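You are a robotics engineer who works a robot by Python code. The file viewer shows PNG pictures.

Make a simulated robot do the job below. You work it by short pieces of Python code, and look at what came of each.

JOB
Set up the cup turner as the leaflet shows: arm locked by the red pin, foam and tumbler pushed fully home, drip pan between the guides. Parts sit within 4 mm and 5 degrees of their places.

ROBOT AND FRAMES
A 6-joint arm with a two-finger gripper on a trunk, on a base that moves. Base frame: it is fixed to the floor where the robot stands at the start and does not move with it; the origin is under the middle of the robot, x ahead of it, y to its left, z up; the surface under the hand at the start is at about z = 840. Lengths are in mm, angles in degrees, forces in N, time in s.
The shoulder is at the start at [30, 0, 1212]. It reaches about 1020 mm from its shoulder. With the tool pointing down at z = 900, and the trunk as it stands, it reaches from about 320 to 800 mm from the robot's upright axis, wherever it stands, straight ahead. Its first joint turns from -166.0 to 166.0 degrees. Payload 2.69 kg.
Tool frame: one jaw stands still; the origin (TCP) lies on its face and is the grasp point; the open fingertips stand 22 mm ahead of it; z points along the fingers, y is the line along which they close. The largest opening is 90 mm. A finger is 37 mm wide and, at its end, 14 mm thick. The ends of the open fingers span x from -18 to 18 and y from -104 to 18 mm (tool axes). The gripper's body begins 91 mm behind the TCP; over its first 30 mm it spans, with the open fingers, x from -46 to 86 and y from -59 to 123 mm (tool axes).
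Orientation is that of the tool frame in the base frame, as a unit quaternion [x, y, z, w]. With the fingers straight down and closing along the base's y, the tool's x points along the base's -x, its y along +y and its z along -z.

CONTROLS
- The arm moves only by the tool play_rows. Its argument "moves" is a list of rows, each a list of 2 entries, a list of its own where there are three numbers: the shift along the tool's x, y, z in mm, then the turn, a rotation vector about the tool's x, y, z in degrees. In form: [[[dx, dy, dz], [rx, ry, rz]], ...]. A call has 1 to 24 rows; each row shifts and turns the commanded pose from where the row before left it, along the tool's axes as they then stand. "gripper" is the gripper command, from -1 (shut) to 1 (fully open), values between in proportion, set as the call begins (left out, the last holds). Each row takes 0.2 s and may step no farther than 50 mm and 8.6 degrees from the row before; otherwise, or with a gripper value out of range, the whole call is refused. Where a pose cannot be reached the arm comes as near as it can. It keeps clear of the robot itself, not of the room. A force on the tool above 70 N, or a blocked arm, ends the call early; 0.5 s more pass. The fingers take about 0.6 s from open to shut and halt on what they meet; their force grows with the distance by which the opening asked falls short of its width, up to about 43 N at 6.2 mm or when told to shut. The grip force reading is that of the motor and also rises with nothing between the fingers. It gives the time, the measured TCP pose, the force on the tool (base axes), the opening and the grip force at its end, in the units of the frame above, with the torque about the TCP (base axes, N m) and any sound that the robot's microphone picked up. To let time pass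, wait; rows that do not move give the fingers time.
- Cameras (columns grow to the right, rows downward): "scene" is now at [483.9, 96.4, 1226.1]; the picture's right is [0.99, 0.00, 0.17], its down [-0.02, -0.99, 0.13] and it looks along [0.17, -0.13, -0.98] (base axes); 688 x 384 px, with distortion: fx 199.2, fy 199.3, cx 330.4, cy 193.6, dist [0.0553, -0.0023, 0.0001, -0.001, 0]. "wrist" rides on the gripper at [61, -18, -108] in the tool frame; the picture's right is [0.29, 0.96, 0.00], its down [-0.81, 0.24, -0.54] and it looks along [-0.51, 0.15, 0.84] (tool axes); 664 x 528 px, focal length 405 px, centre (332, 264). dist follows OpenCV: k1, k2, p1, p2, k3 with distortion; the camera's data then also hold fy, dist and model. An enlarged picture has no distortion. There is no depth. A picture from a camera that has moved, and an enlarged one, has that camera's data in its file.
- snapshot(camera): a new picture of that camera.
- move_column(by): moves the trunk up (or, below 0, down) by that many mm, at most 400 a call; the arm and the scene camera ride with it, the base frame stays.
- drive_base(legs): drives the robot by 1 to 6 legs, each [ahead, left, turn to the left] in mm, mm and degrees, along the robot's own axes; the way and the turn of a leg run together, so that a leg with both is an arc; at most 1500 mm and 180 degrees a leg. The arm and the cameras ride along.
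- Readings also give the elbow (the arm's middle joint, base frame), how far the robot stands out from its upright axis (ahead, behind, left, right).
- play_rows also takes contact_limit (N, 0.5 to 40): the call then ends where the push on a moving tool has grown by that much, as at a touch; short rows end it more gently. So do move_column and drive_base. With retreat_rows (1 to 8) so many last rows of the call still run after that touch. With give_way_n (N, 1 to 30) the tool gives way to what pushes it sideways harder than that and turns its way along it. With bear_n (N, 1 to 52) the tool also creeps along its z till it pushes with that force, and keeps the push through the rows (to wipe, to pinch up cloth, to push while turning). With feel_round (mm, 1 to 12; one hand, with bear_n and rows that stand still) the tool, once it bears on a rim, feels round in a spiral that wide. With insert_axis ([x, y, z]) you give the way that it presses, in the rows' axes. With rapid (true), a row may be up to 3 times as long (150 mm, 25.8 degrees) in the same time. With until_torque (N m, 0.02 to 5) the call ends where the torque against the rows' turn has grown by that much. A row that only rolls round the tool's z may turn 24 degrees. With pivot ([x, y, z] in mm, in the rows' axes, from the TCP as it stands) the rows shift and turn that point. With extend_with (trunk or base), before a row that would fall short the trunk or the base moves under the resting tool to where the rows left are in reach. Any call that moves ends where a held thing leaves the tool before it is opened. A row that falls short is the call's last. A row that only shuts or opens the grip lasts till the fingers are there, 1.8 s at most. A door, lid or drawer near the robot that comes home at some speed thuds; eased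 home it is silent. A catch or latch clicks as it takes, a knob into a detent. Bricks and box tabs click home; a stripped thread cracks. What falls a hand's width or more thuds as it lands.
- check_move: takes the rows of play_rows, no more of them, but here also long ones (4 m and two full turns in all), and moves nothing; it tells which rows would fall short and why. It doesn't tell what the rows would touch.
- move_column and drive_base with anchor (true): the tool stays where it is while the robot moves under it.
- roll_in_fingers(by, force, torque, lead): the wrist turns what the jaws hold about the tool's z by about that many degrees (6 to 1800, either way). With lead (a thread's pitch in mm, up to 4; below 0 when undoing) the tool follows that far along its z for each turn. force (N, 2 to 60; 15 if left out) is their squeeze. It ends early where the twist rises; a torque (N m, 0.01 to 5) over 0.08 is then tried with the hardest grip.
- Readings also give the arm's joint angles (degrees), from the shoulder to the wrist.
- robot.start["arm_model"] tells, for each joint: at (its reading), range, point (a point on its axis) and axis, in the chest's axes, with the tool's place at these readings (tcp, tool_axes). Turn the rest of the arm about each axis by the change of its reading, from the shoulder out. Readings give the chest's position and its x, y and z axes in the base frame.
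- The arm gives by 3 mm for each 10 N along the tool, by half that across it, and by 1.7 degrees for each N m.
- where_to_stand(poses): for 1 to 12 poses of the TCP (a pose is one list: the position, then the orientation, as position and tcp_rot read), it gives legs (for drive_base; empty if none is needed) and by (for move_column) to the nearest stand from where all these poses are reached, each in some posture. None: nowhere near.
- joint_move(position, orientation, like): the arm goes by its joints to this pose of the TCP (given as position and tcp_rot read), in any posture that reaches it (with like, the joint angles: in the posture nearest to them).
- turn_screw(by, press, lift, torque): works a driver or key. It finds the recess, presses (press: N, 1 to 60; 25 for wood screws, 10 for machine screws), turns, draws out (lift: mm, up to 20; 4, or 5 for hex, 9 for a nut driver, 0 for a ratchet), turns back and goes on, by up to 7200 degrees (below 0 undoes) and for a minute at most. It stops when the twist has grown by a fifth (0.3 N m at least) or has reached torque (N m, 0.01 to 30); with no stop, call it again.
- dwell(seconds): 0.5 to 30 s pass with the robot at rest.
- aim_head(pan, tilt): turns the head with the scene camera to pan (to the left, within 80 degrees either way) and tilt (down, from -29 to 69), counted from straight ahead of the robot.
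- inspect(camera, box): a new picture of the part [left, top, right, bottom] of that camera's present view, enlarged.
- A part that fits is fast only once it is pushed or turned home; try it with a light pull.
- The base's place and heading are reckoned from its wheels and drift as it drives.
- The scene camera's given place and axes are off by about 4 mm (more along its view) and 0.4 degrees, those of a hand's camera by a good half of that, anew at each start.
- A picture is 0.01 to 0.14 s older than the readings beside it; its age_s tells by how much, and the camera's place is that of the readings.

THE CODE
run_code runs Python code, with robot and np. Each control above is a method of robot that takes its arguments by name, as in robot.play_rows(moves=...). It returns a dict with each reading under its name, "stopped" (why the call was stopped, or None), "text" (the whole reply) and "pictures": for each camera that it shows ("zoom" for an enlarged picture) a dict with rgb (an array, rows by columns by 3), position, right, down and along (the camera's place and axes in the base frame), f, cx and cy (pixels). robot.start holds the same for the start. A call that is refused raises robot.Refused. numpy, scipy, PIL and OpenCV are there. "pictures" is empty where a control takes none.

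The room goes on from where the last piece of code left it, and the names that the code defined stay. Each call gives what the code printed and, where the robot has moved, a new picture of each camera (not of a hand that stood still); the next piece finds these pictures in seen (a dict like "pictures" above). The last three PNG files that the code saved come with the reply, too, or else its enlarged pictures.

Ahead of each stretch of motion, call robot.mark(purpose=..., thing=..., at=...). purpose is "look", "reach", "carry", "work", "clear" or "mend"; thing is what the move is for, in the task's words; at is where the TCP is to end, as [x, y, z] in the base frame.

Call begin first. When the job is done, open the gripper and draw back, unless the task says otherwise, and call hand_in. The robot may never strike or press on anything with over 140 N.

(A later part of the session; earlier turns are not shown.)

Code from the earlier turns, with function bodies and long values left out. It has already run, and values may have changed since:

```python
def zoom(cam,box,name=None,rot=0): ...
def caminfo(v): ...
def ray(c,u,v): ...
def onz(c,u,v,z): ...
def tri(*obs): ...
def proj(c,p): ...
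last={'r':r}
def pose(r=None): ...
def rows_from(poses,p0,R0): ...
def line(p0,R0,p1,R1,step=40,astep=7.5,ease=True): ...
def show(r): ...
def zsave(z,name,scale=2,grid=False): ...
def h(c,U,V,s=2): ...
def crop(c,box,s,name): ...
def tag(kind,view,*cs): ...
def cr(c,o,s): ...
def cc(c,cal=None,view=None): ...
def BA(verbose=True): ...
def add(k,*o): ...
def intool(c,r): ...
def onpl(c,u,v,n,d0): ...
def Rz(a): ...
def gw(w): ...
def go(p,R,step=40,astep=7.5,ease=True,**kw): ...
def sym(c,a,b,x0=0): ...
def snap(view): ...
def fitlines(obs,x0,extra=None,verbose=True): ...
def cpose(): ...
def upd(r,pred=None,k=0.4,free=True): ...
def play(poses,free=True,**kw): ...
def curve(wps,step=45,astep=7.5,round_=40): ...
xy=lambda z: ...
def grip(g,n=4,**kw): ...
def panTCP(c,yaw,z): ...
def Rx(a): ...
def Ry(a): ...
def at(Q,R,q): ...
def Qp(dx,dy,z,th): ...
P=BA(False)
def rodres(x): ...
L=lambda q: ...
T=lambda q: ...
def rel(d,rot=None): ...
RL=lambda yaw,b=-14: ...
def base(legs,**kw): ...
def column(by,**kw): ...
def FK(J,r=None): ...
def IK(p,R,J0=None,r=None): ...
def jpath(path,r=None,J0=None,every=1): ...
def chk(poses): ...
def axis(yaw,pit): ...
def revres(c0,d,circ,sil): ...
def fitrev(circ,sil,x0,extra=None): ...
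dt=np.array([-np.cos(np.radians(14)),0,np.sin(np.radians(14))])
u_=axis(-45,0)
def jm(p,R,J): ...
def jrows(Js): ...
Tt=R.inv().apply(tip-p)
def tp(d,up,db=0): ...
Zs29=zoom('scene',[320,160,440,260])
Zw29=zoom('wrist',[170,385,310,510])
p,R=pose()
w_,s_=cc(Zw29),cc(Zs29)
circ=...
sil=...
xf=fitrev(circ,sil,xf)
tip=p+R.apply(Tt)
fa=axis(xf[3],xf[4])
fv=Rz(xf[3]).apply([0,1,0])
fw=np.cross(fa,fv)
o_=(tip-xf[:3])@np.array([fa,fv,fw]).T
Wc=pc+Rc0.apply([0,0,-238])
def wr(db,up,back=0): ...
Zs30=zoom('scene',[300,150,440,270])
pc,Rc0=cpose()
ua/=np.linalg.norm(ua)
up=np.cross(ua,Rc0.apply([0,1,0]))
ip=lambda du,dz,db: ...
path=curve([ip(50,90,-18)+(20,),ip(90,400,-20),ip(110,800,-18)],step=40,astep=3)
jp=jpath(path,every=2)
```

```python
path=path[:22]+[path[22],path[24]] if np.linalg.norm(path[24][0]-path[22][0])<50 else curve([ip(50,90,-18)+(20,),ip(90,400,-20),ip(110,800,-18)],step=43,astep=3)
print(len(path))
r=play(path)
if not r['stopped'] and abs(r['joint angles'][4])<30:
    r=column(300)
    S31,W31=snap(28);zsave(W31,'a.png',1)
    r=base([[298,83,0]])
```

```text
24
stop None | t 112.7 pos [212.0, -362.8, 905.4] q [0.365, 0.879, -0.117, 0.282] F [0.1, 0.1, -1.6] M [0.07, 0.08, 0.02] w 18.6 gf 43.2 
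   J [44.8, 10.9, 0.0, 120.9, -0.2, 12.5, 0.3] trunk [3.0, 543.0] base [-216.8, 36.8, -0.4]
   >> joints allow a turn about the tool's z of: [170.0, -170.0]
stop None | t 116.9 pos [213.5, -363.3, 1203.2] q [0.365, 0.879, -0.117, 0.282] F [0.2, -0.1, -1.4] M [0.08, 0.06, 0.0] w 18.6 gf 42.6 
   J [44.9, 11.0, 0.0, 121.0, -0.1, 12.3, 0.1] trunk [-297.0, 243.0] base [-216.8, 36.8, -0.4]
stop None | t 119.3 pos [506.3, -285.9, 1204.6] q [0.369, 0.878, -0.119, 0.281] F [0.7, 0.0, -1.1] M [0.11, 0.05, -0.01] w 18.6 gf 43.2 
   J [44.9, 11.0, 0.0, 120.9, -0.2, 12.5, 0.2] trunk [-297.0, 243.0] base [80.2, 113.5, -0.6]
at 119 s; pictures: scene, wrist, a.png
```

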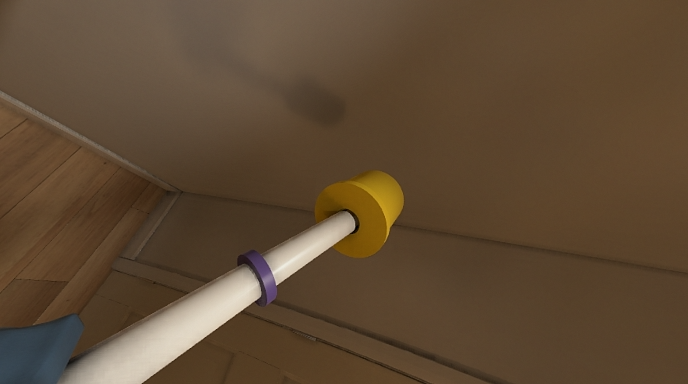

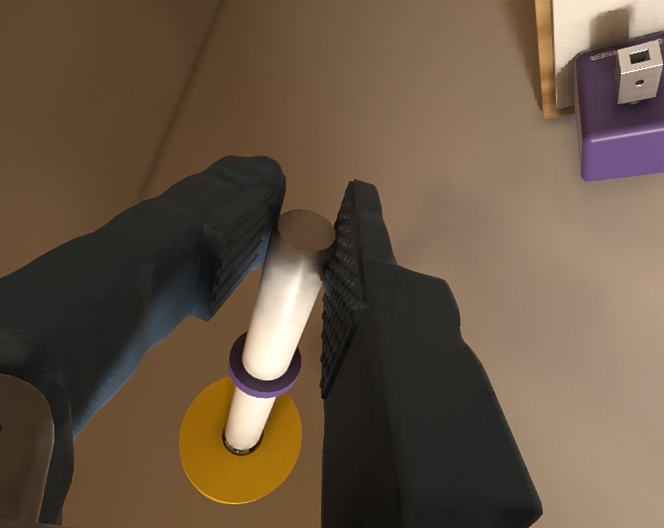

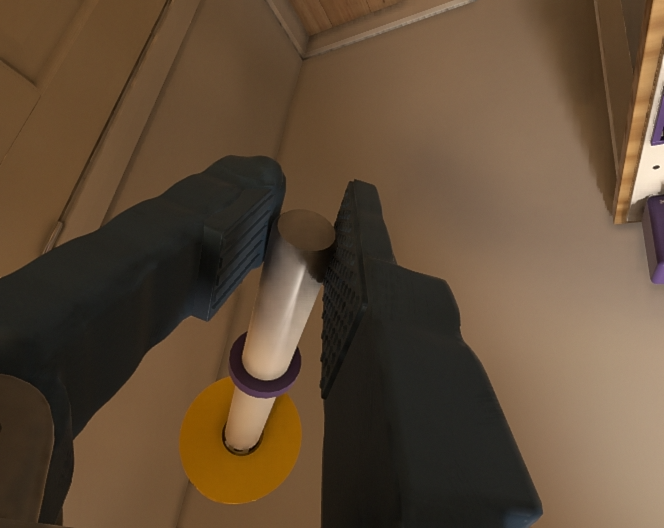

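```python
S32,W32=snap(29)
print(onz(cc(W32),640,83,P['sockhole'][2]),P['sockhole'])
path=curve([([620,-190,1200],RL(-55,-33)),([710,20,1185],RL(-85,-32)),([752,185,1160],RL(-96,-28)),([752,200,1020],RL(-96,-22))],step=35,astep=5)
ok=chk(path);jp=jpath(path,every=2)
```

```text
[ 744.14 -176.92  939.53] [ 744.4  -168.38  939.53]
every row is in reach
0 [ 519. -275. 1204.] [ 42.  12.   0. 120. -11.  13.  14.] 0.0
2 [ 572. -230. 1202.] [ 32.  14.   0. 116. -32.  20.  46.] 0.0
4 [ 620. -182. 1199.] [ 23.  17.   0. 112. -39.  28.  64.] 0.0
6 [ 650. -121. 1195.] [ 13.  21.   0. 107. -43.  38.  82.] 0.0
8 [ 677.  -57. 1191.] [  5.  25.   0. 101. -41.  49.  95.] 0.0
10 [ 703.    6. 1186.] [ -3.  31.   0.  92. -38.  60. 105.] 0.0
12 [ 723.   72. 1177.] [ -8.  36.   0.  84. -33.  68. 111.] 0.0
14 [ 740.  138. 1167.] [-13.  41.   0.  75. -29.  74. 116.] 0.0
16 [ 751.  184. 1137.] [-16.  47.   0.  69. -26.  76. 120.] 0.0
18 [ 752.  194. 1072.] [-16.  51.   0.  72. -24.  69. 122.] 0.0
20 [ 752.  200. 1020.] [-16.  54.   0.  73. -23.  63. 123.] 0.0
at 119 s; pictures: scene, wrist
```

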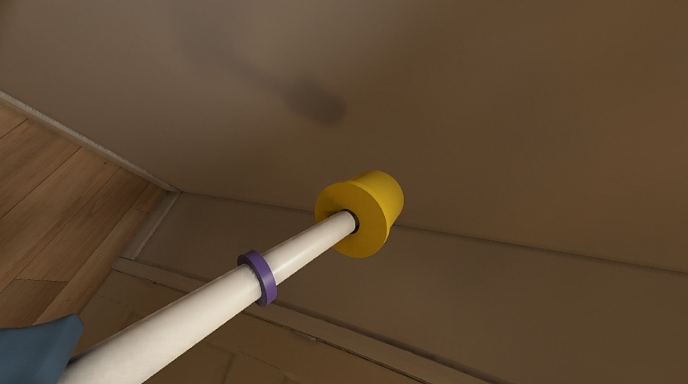

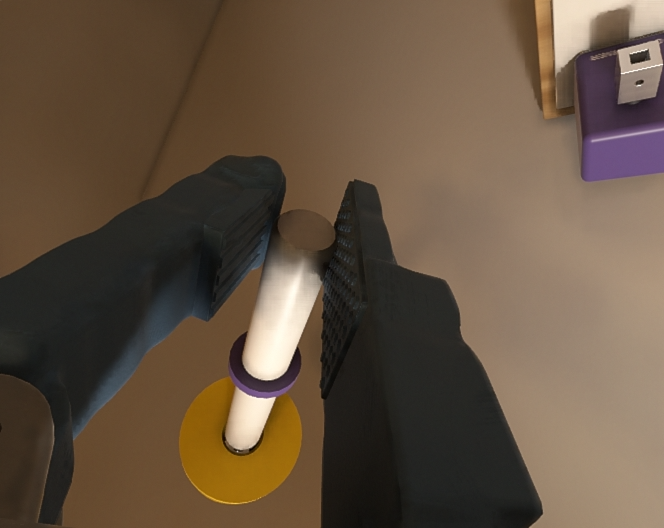

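```python
r=play(path)
S33,W33=snap(30);r33=last['r']
zsave(S33,'a.png');zsave(W33,'b.png')
```

```text
stop None | t 124.7 pos [751.8, 198.8, 1014.7] q [0.729, 0.657, -0.141, 0.128] F [0.4, -0.3, -0.8] M [0.09, -0.01, -0.04] w 18.6 gf 42.8 
   J [-15.7, 53.1, 0.0, 75.2, -23.6, 61.6, 124.2] trunk [-297.0, 243.0] base [80.0, 113.5, -0.6]
   >> joints allow a turn about the tool's z of: [40.0, -290.0]
at 125 s; pictures: scene, wrist, a.png, b.png
```

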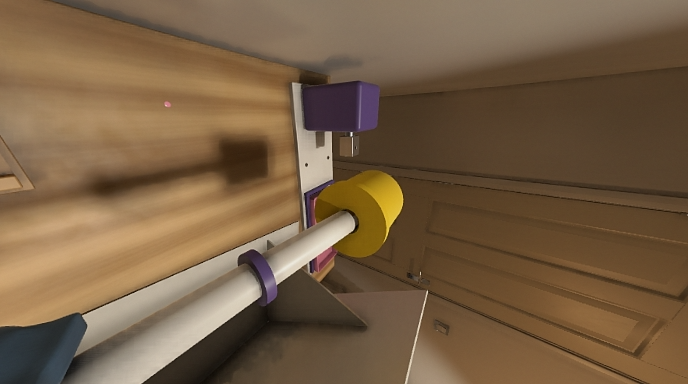

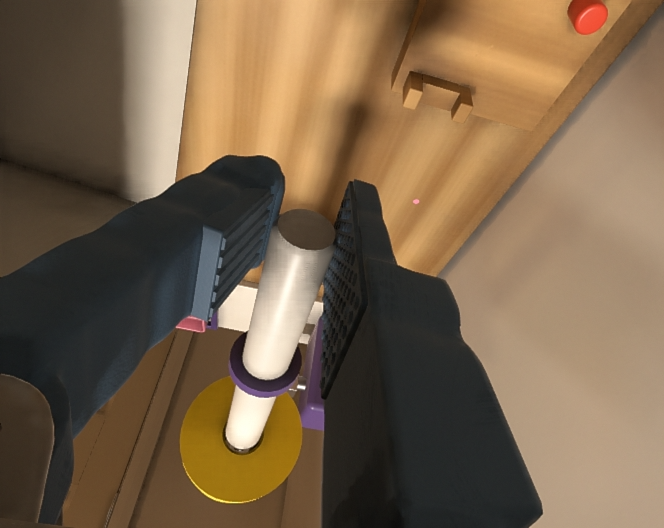

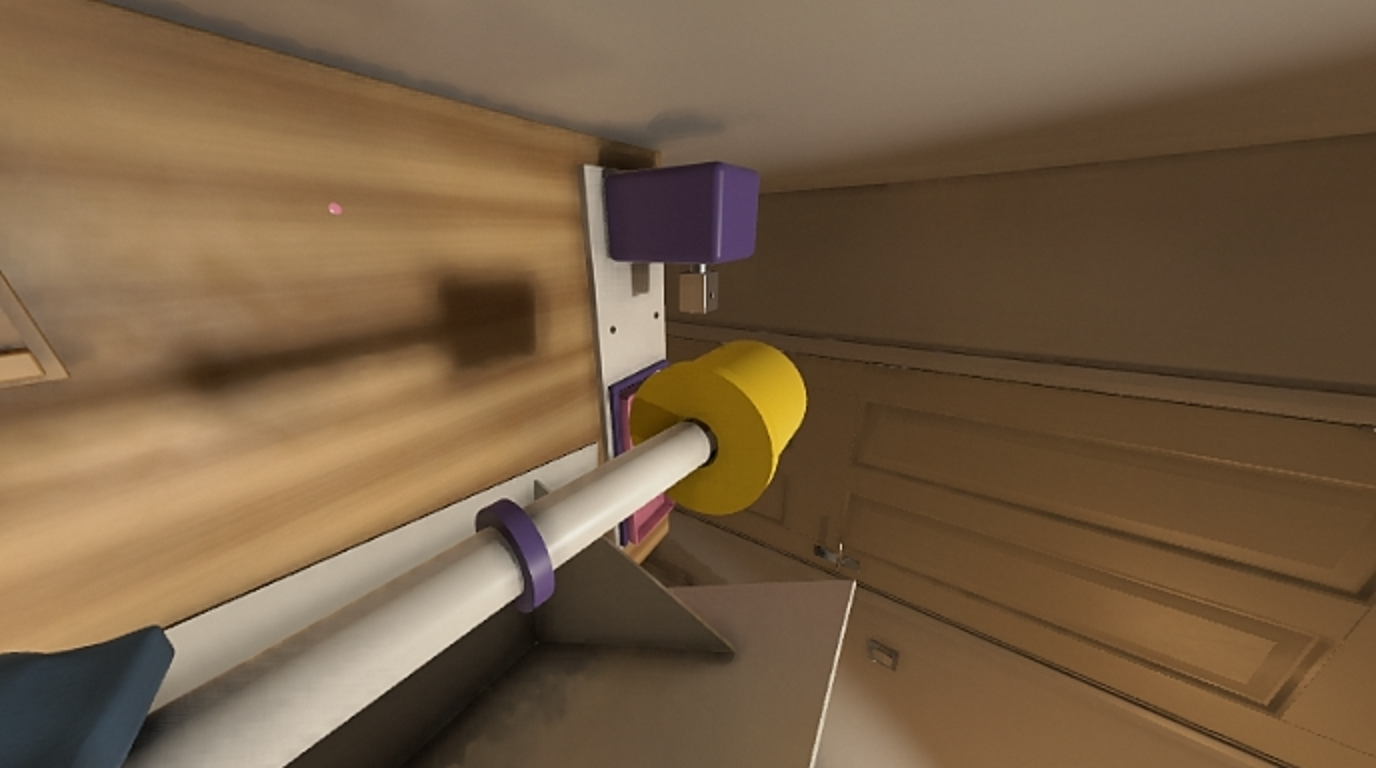

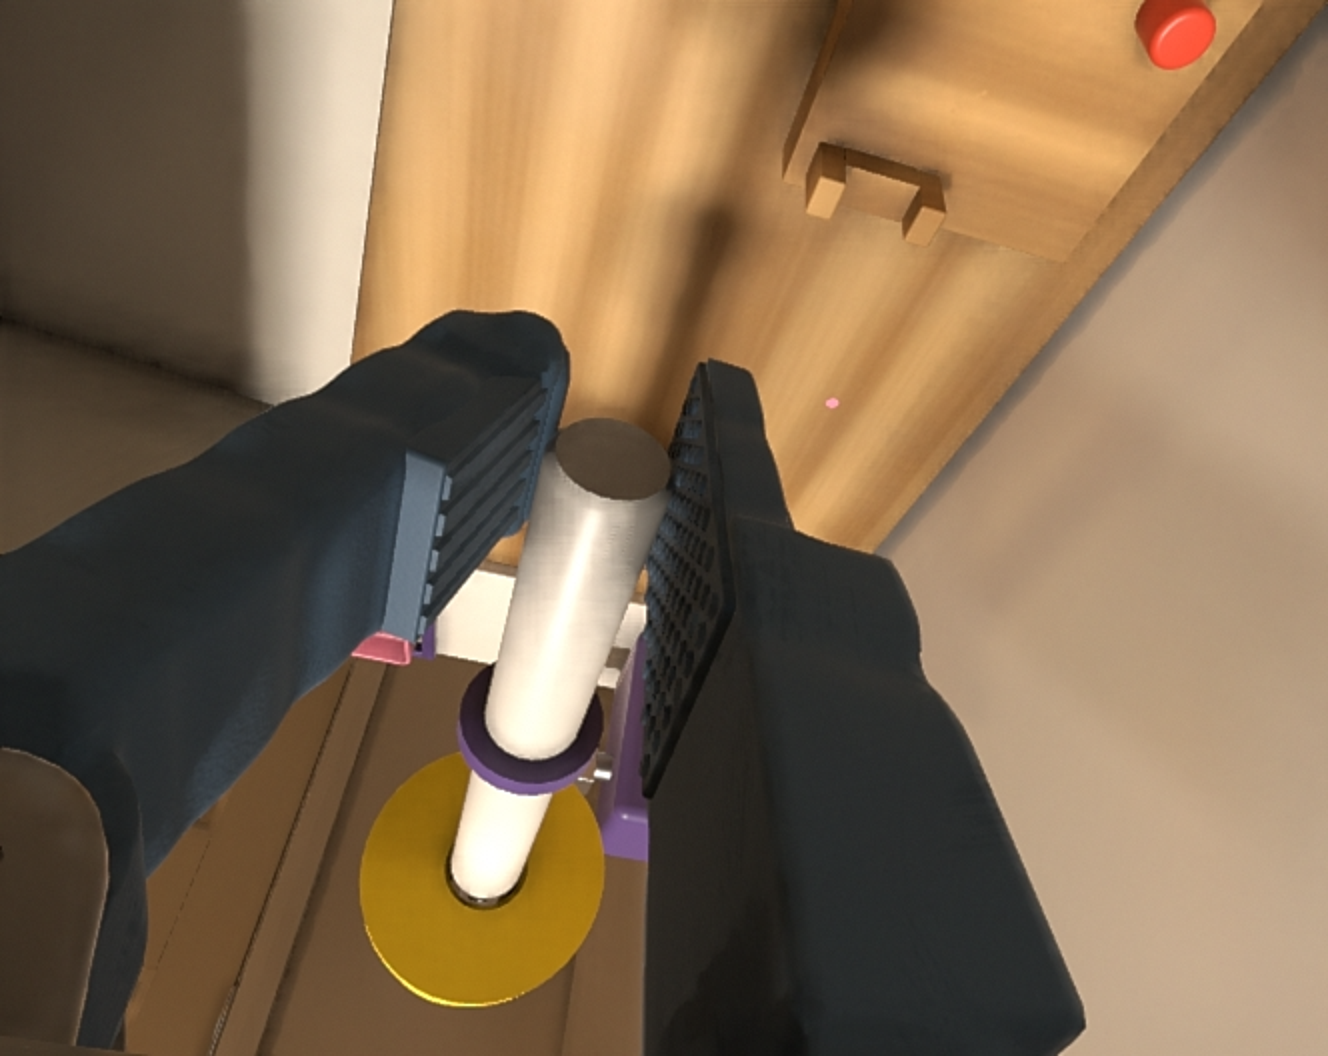

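```python
w_=cc(W33)
for k,q in dict(cr1=(784,178),cr3=(1067,263),pintop=(1183,36)).items(): print(k,onz(w_,q[0]/2,q[1]/2,P[k][2])-P[k])
Rs_=RL(-96,-10.5);tipS=np.array([747,205,0])+Rs_.apply(Tt);tipS[2]=874
dS=Rs_.apply(dt)
path=curve([at(tipS-dS*4+[0,0,45],RL(-96,-15),Tt)+(35,),at(tipS-dS*3+[0,0,16],RL(-96,-12),Tt)+(15,),at(tipS,Rs_,Tt)+(5,)],step=35,astep=3,round_=10)
if chk(path): r=play(path)
S34,W34=snap(31);r34=last['r']
Zs34=zoom('scene',[300,150,440,270]);tag('s',31,Zs34);zsave(Zs34,'a.png')
Zw34=zoom('wrist',[160,360,330,528]);tag('w',31,Zw34);zsave(Zw34,'b.png')
```

```text
cr1 [-1.06 -7.04  0.  ]
cr3 [ 0.84 -8.5   0.  ]
pintop [-0.83 -6.53  0.  ]
every row is in reach
stop None | t 126.8 pos [747.2, 203.6, 890.3] q [0.74, 0.666, -0.071, 0.062] F [1.0, 0.6, -1.1] M [0.08, -0.02, -0.01] w 18.6 gf 43.0 
   J [-12.5, 61.7, 0.0, 77.7, -14.7, 44.7, 118.7] trunk [-297.0, 243.0] base [80.0, 113.5, -0.6]
   >> joints allow a turn about the tool's z of: [50.0, -290.0]
3.21 times; it has an f, cx and cy of its own (382, 688, 3)
3.14 times; it has an f, cx and cy of its own (528, 664, 3)
at 127 s; pictures: scene, wrist, a.png, b.png
```

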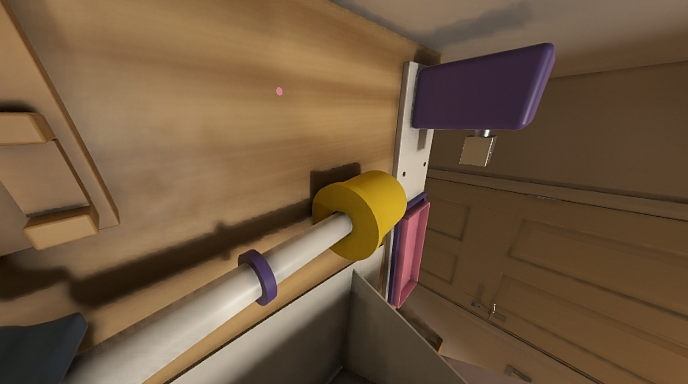

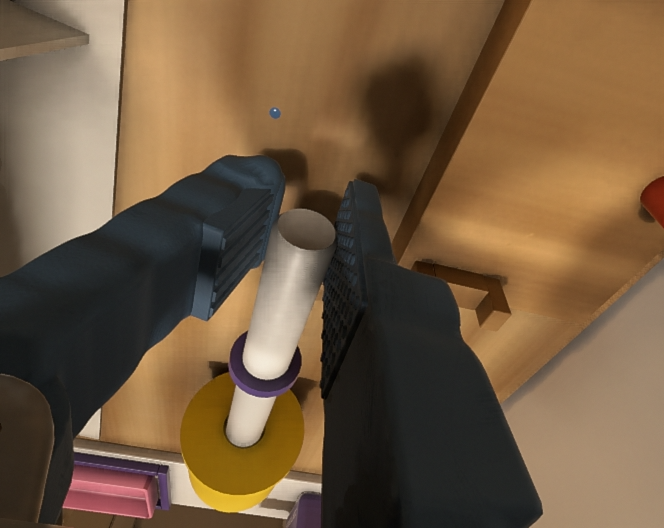

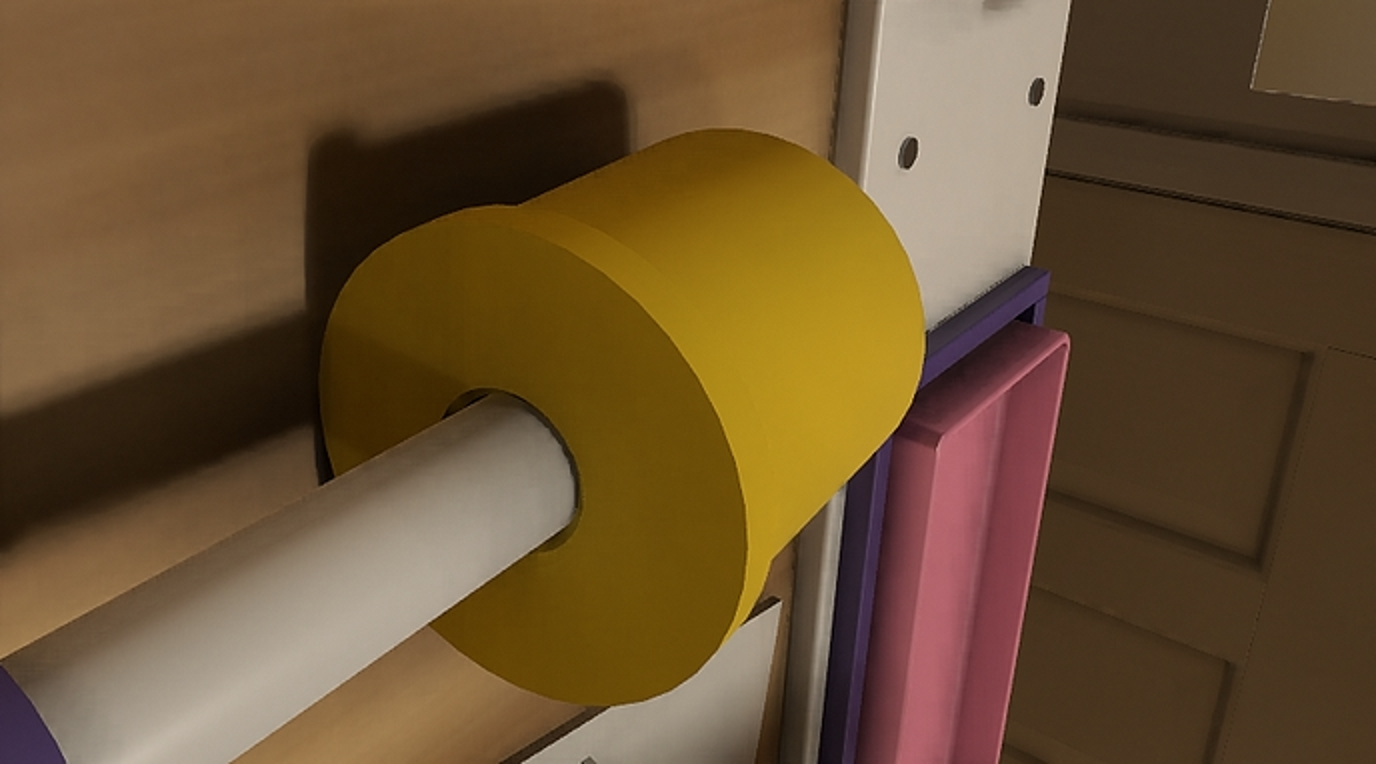

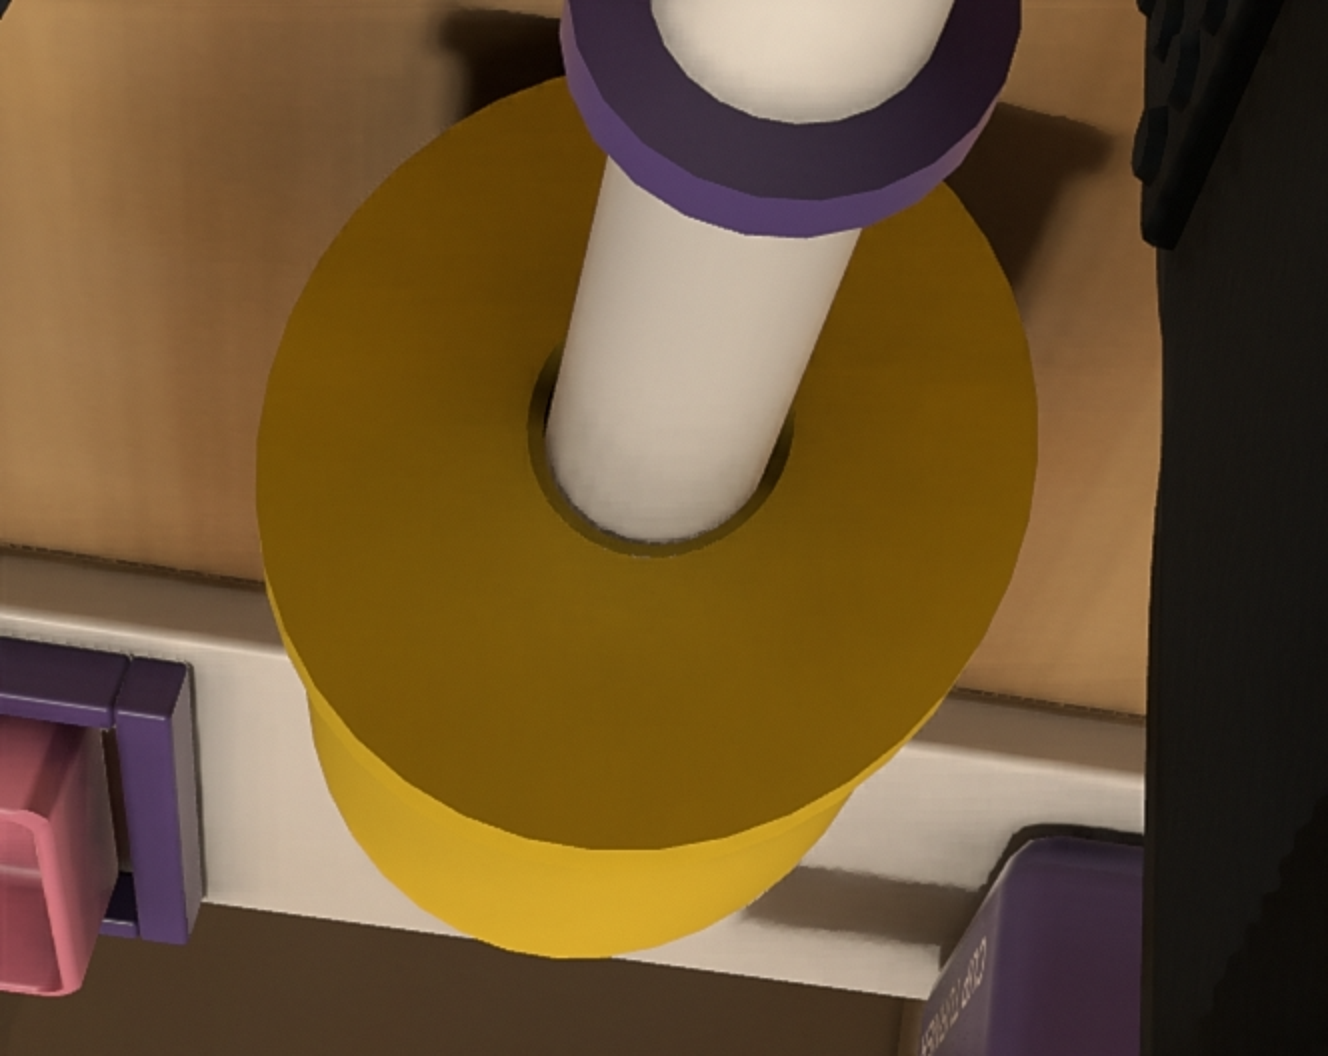

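```python
p0,R0=cpose();dS=R0.apply(dt)
r=play([(p0-dS*d,R0) for d in (2,7,14,23,32,38)])
S35,W35=snap(32);r35=last['r'];zsave(S35,'a.png')
```

```text
stop None | t 128.5 pos [750.9, 241.7, 892.3] q [0.74, 0.666, -0.071, 0.063] F [0.4, 0.8, -0.6] M [0.05, 0.01, -0.03] w 18.6 gf 43.0 
   J [-15.6, 63.1, 0.0, 74.1, -13.8, 47.5, 120.8] trunk [-297.0, 243.0] base [80.0, 113.5, -0.6]
   >> joints allow a turn about the tool's z of: [50.0, -290.0]
at 128 s; pictures: scene, wrist, a.png
```

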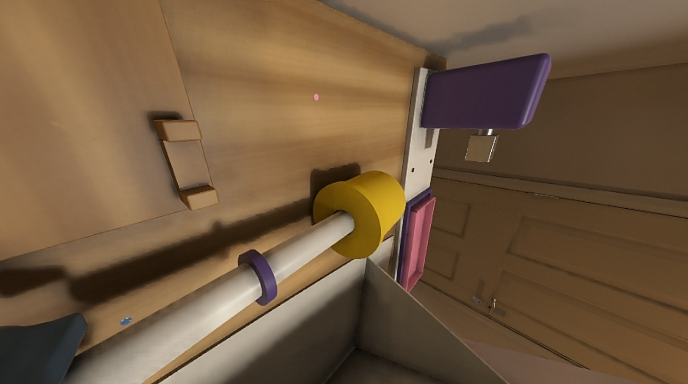

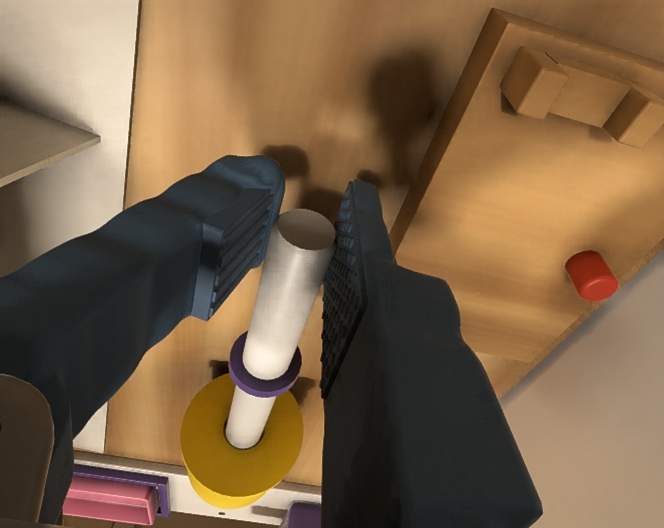

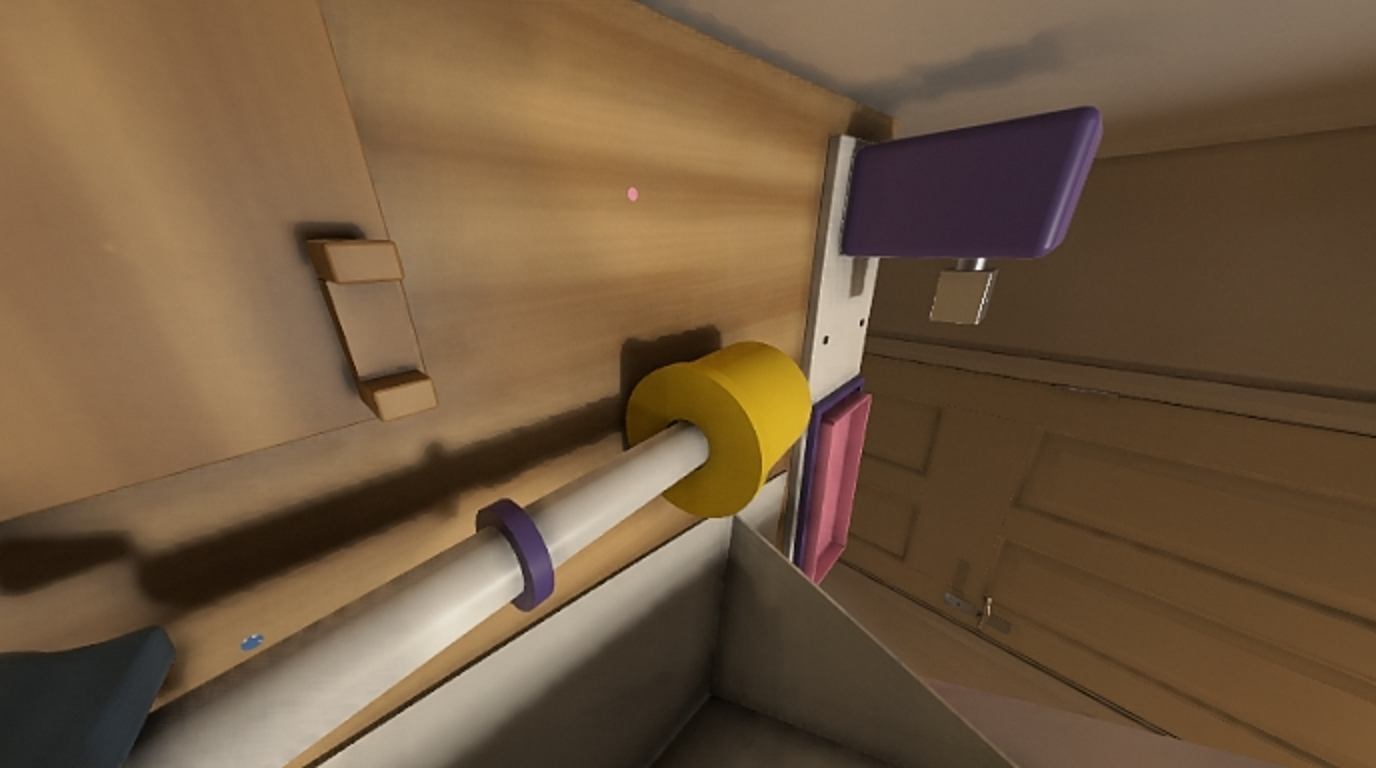

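```python
Zs35=zoom('scene',[300,150,440,270]);tag('s',32,Zs35);zsave(Zs35,'a.png')
Zw35=zoom('wrist',[160,360,330,528]);tag('w',32,Zw35);zsave(Zw35,'b.png')
w_,s_=cc(Zw34),cc(Zs34)
circ=[(h(w_,*q),0,36) for q in [(257,480),(345,218),(540,83),(990,243),(1038,430),(935,715),(640,850),(400,772)]]+[(h(s_,*q),0,36) for q in [(320,385),(370,253),(490,222),(660,330),(748,550),(715,655),(600,706),(480,672)]]
sil=[(h(s_,*q),32.5) for q in [(540,194),(670,139),(785,547),(880,450)]]
x34=fitrev(circ,sil,[720,40,875,-96,3])
p,R=pose(r34);print('tip',p+R.apply(Tt),'shoulder',p+R.apply(Tt-dt*28))
print('table z',tri((cc(W34),275,112.5),(cc(S35),126,320.5)),tri((cc(S33),167.5,104.5),(cc(S34),279.5,91.5),(cc(S35),316.3,97),(cc(W33),416,201.5)))
```

```text
3.21 times; it has an f, cx and cy of its own (382, 688, 3)
3.14 times; it has an f, cx and cy of its own (528, 664, 3)
fit [722.03  47.15 876.5  -94.07   4.  ] res [ 0.78 -0.03 -0.25 -0.52 -0.08 -0.41  0.33  0.83  0.61  1.03  0.74  0.2
 -0.61 -0.42  0.4  -0.41 -0.11 -0.15  0.17 -0.34]
tip [718.23  12.02 876.54] shoulder [721.18  39.82 878.1 ]
table z (array([718.74, 220.94, 837.49]), [0.8, 0.8]) (array([827.29,  61.63, 838.52]), [0.4, 0.4, 0.6, 0.7])
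at 128 s; pictures: a.png, b.png
```

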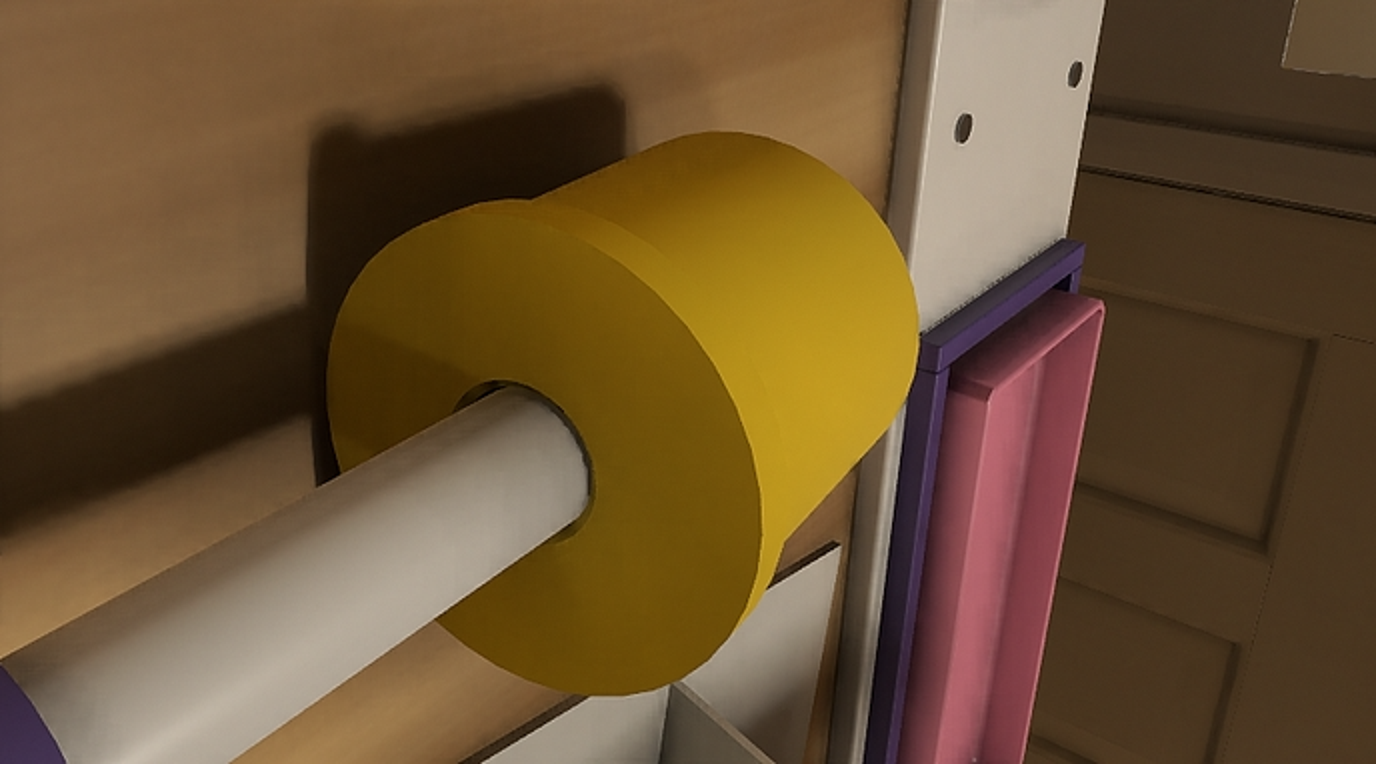

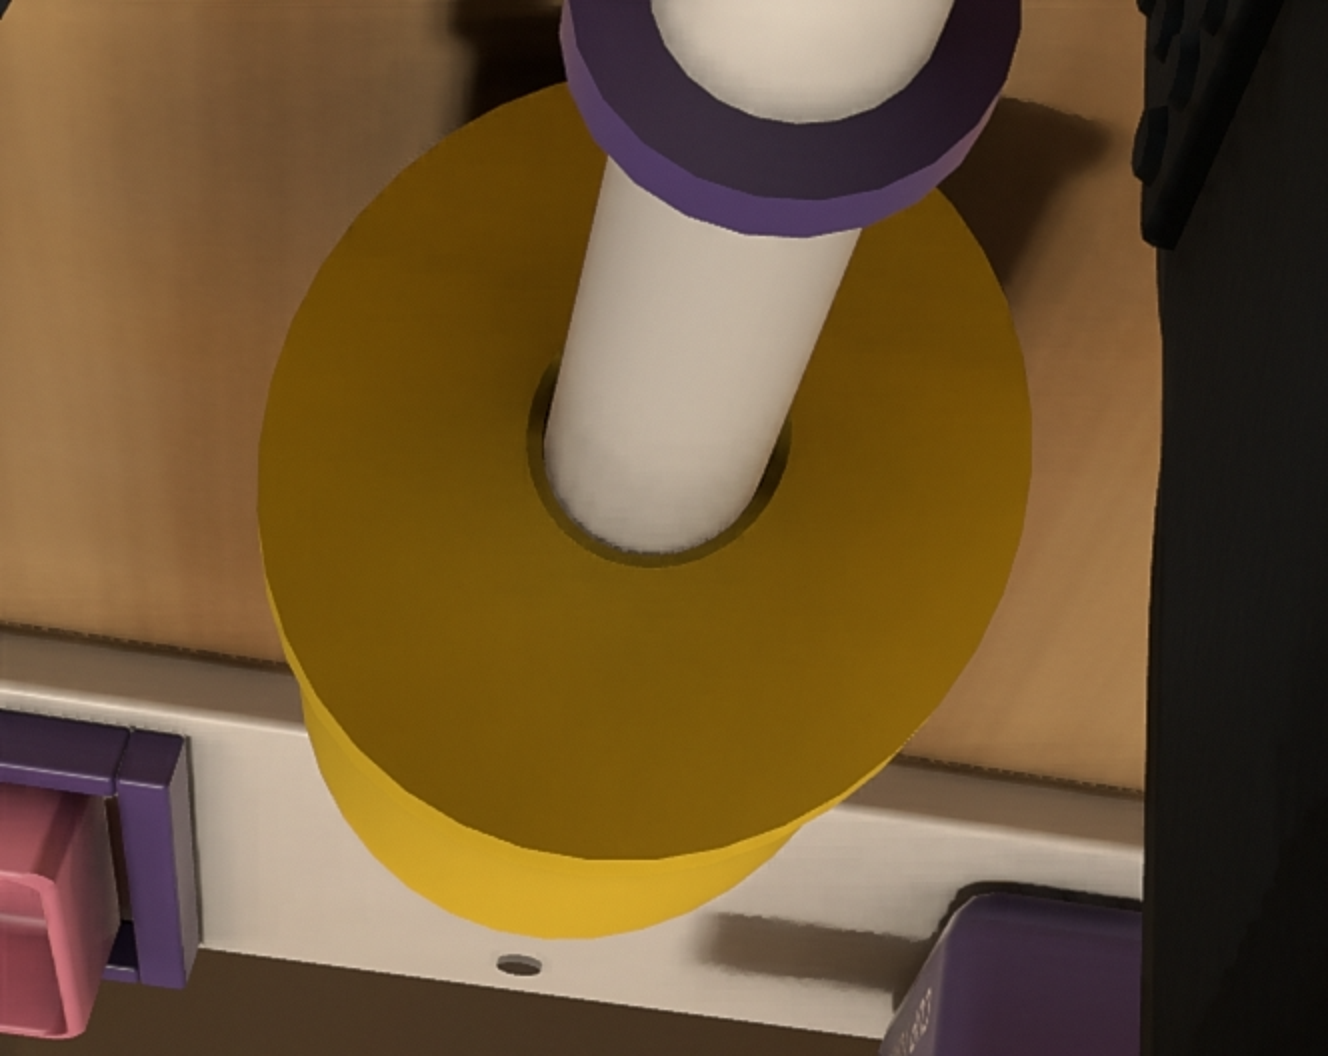

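```python
w_,s_=cc(Zw35),cc(Zs35)
circ=[(h(w_,*q),0,36) for q in [(258,490),(345,232),(550,88),(985,252),(1032,440),(935,712),(640,860),(400,786)]]+[(h(s_,*q),0,36) for q in [(327,385),(375,252),(500,218),(670,310),(762,520),(730,635),(605,695),(490,662)]]
sil=[(h(s_,*q),32.5) for q in [(550,190),(665,141),(800,522),(880,440)]]
x35=fitrev(circ,sil,[720,80,875,-96,3])
p0,R0=cpose();dh=R0.apply(dt);dh[2]=0;dh/=np.linalg.norm(dh)
dz=np.clip(874.0-x35[2],-6,-3.5);print(dz)
r=play([(p0+[0,0,dz*.5],R0),(p0+[0,0,dz],R0)]+[(p0+[0,0,dz]-dh*d,R0) for d in (1,4,8,12)])
Zs36=zoom('scene',[300,150,440,270]);tag('s',33,Zs36);zsave(Zs36,'a.png')
```

```text
fit [724.78  80.08 877.28 -94.74   6.35] res [ 0.06 -0.26 -0.36 -0.24  0.14  0.02  0.14  0.09  0.08 -0.13  0.31 -0.28
 -0.47 -0.13  0.24 -0.18  0.51  0.13  0.12  0.48]
-3.5
stop None | t 130.0 pos [752.0, 255.9, 888.3] q [0.74, 0.666, -0.071, 0.063] F [0.7, -0.4, 0.1] M [0.07, 0.0, -0.03] w 18.6 gf 42.7 
   J [-16.6, 63.9, 0.0, 72.8, -13.6, 48.0, 121.6] trunk [-297.0, 243.0] base [80.0, 113.5, -0.6]
   >> joints allow a turn about the tool's z of: [50.0, -290.0]
3.21 times; it has an f, cx and cy of its own (382, 688, 3)
at 130 s; pictures: scene, wrist, a.png
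```

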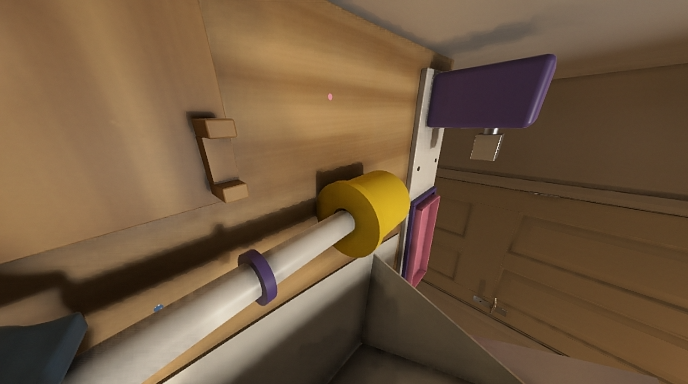

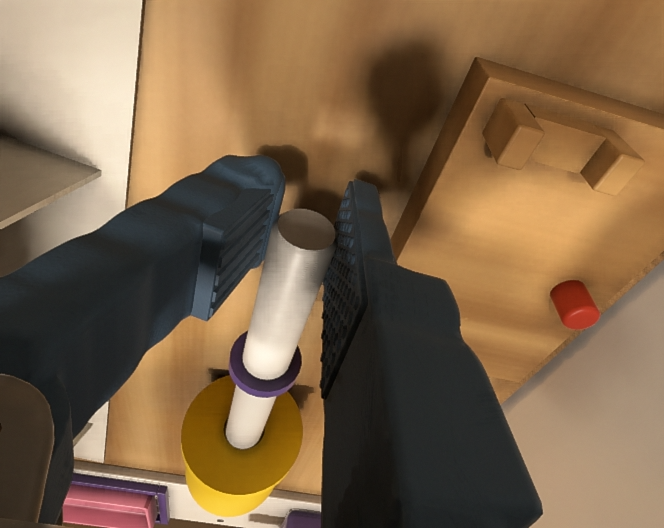

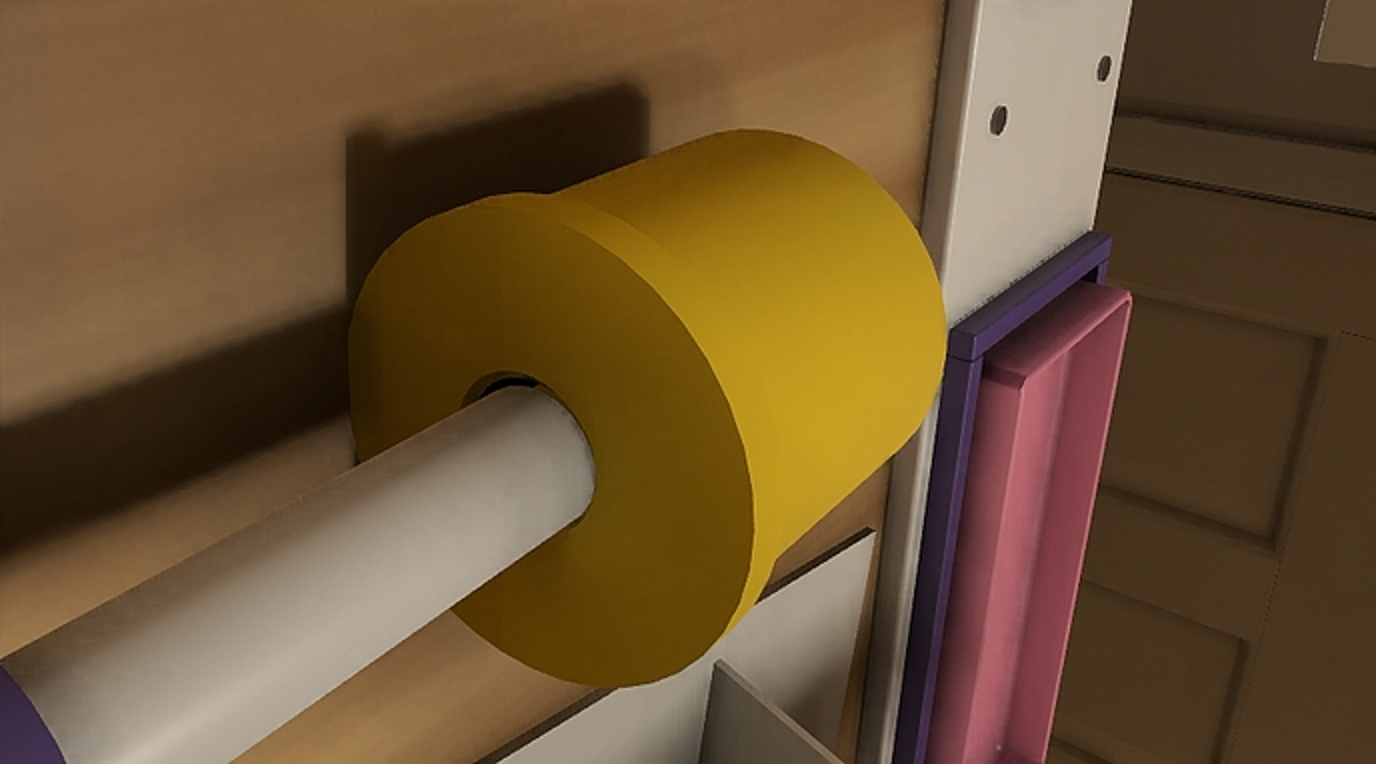

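```python
p0,R0=cpose()
r=play([(p0+[0,0,-1.3],R0)]+[(p0+[0,0,-1.3]-dh*d,R0) for d in (1,4,8)])
Zs36=zoom('scene',[300,150,440,270]);tag('s',33,Zs36);zsave(Zs36,'a.png')
```

```text
stop None | t 131.3 pos [752.3, 262.4, 889.5] q [0.74, 0.666, -0.071, 0.063] F [0.3, 0.0, -0.2] M [0.03, -0.01, 0.0] w 18.6 gf 42.8 
   J [-17.2, 64.3, 0.0, 72.1, -13.4, 48.5, 122.0] trunk [-297.0, 243.0] base [80.0, 113.5, -0.6]
   >> joints allow a turn about the tool's z of: [50.0, -290.0]
3.21 times; it has an f, cx and cy of its own (382, 688, 3)
at 131 s; pictures: scene, wrist, a.png
```

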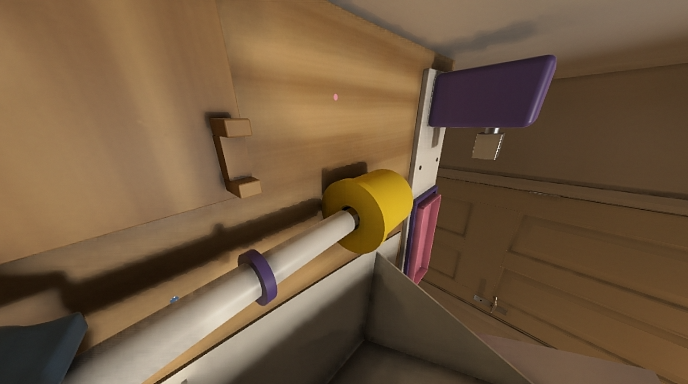

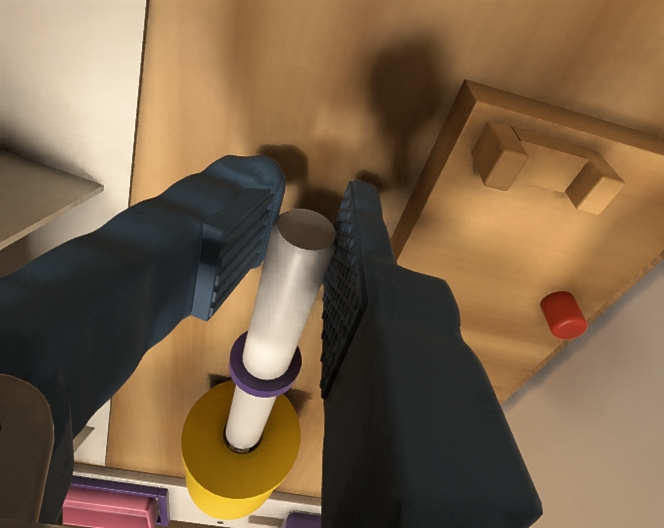

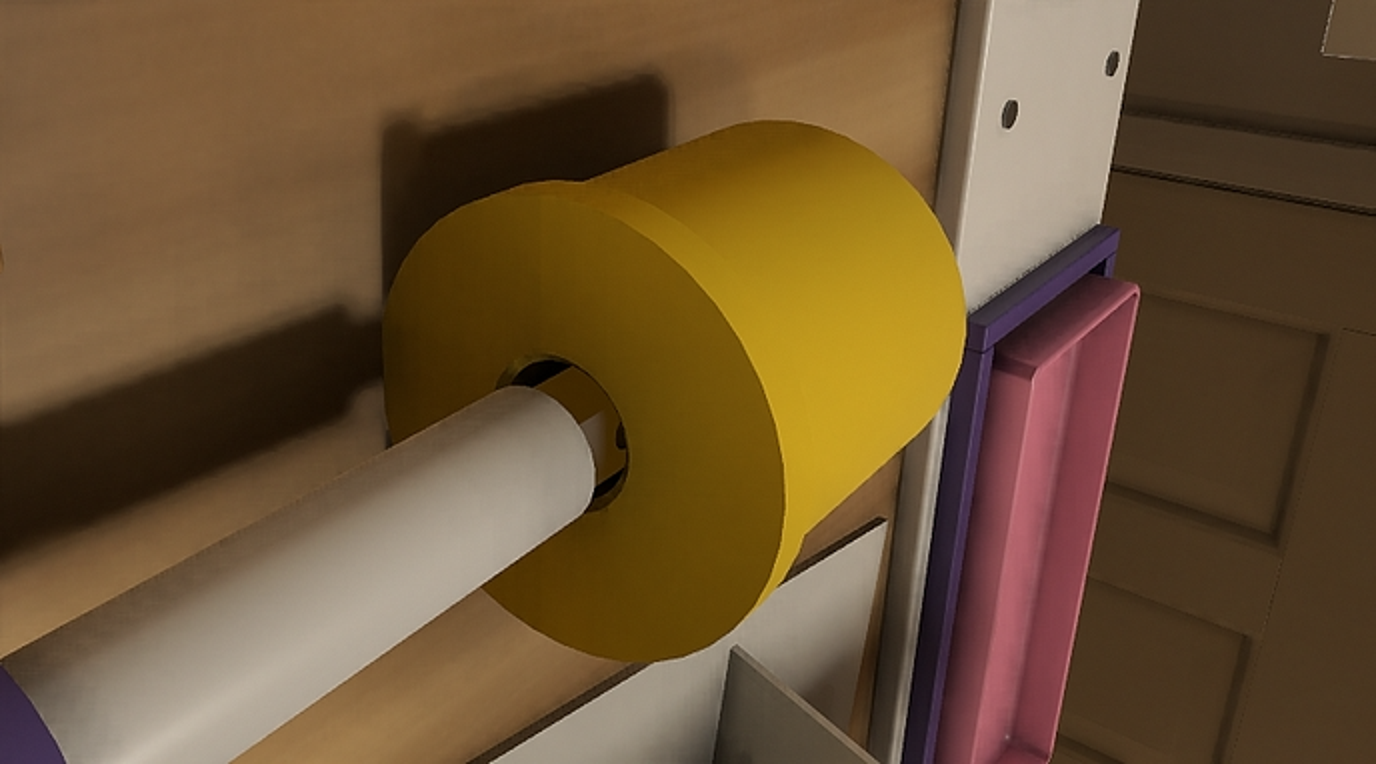

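```python
p0,R0=cpose()
r=play([(p0+[0,0,d*0.02]-dh*d,R0) for d in (3,9,16,24,31)])
S37,W37=snap(34);r37=last['r']
Zs37=zoom('scene',[300,150,440,270]);tag('s',34,Zs37);zsave(Zs37,'a.png')
```

```text
stop None | t 132.7 pos [756.8, 293.1, 889.7] q [0.74, 0.667, -0.068, 0.061] F [-0.4, -0.3, -0.2] M [0.04, -0.01, 0.02] w 18.6 gf 43.2 
   J [-19.5, 65.7, 0.0, 68.6, -12.2, 50.7, 123.0] trunk [-297.0, 243.0] base [80.0, 113.5, -0.6]
   >> joints allow a turn about the tool's z of: [50.0, -290.0]
3.21 times; it has an f, cx and cy of its own (382, 688, 3)
at 133 s; pictures: scene, wrist, a.png
```

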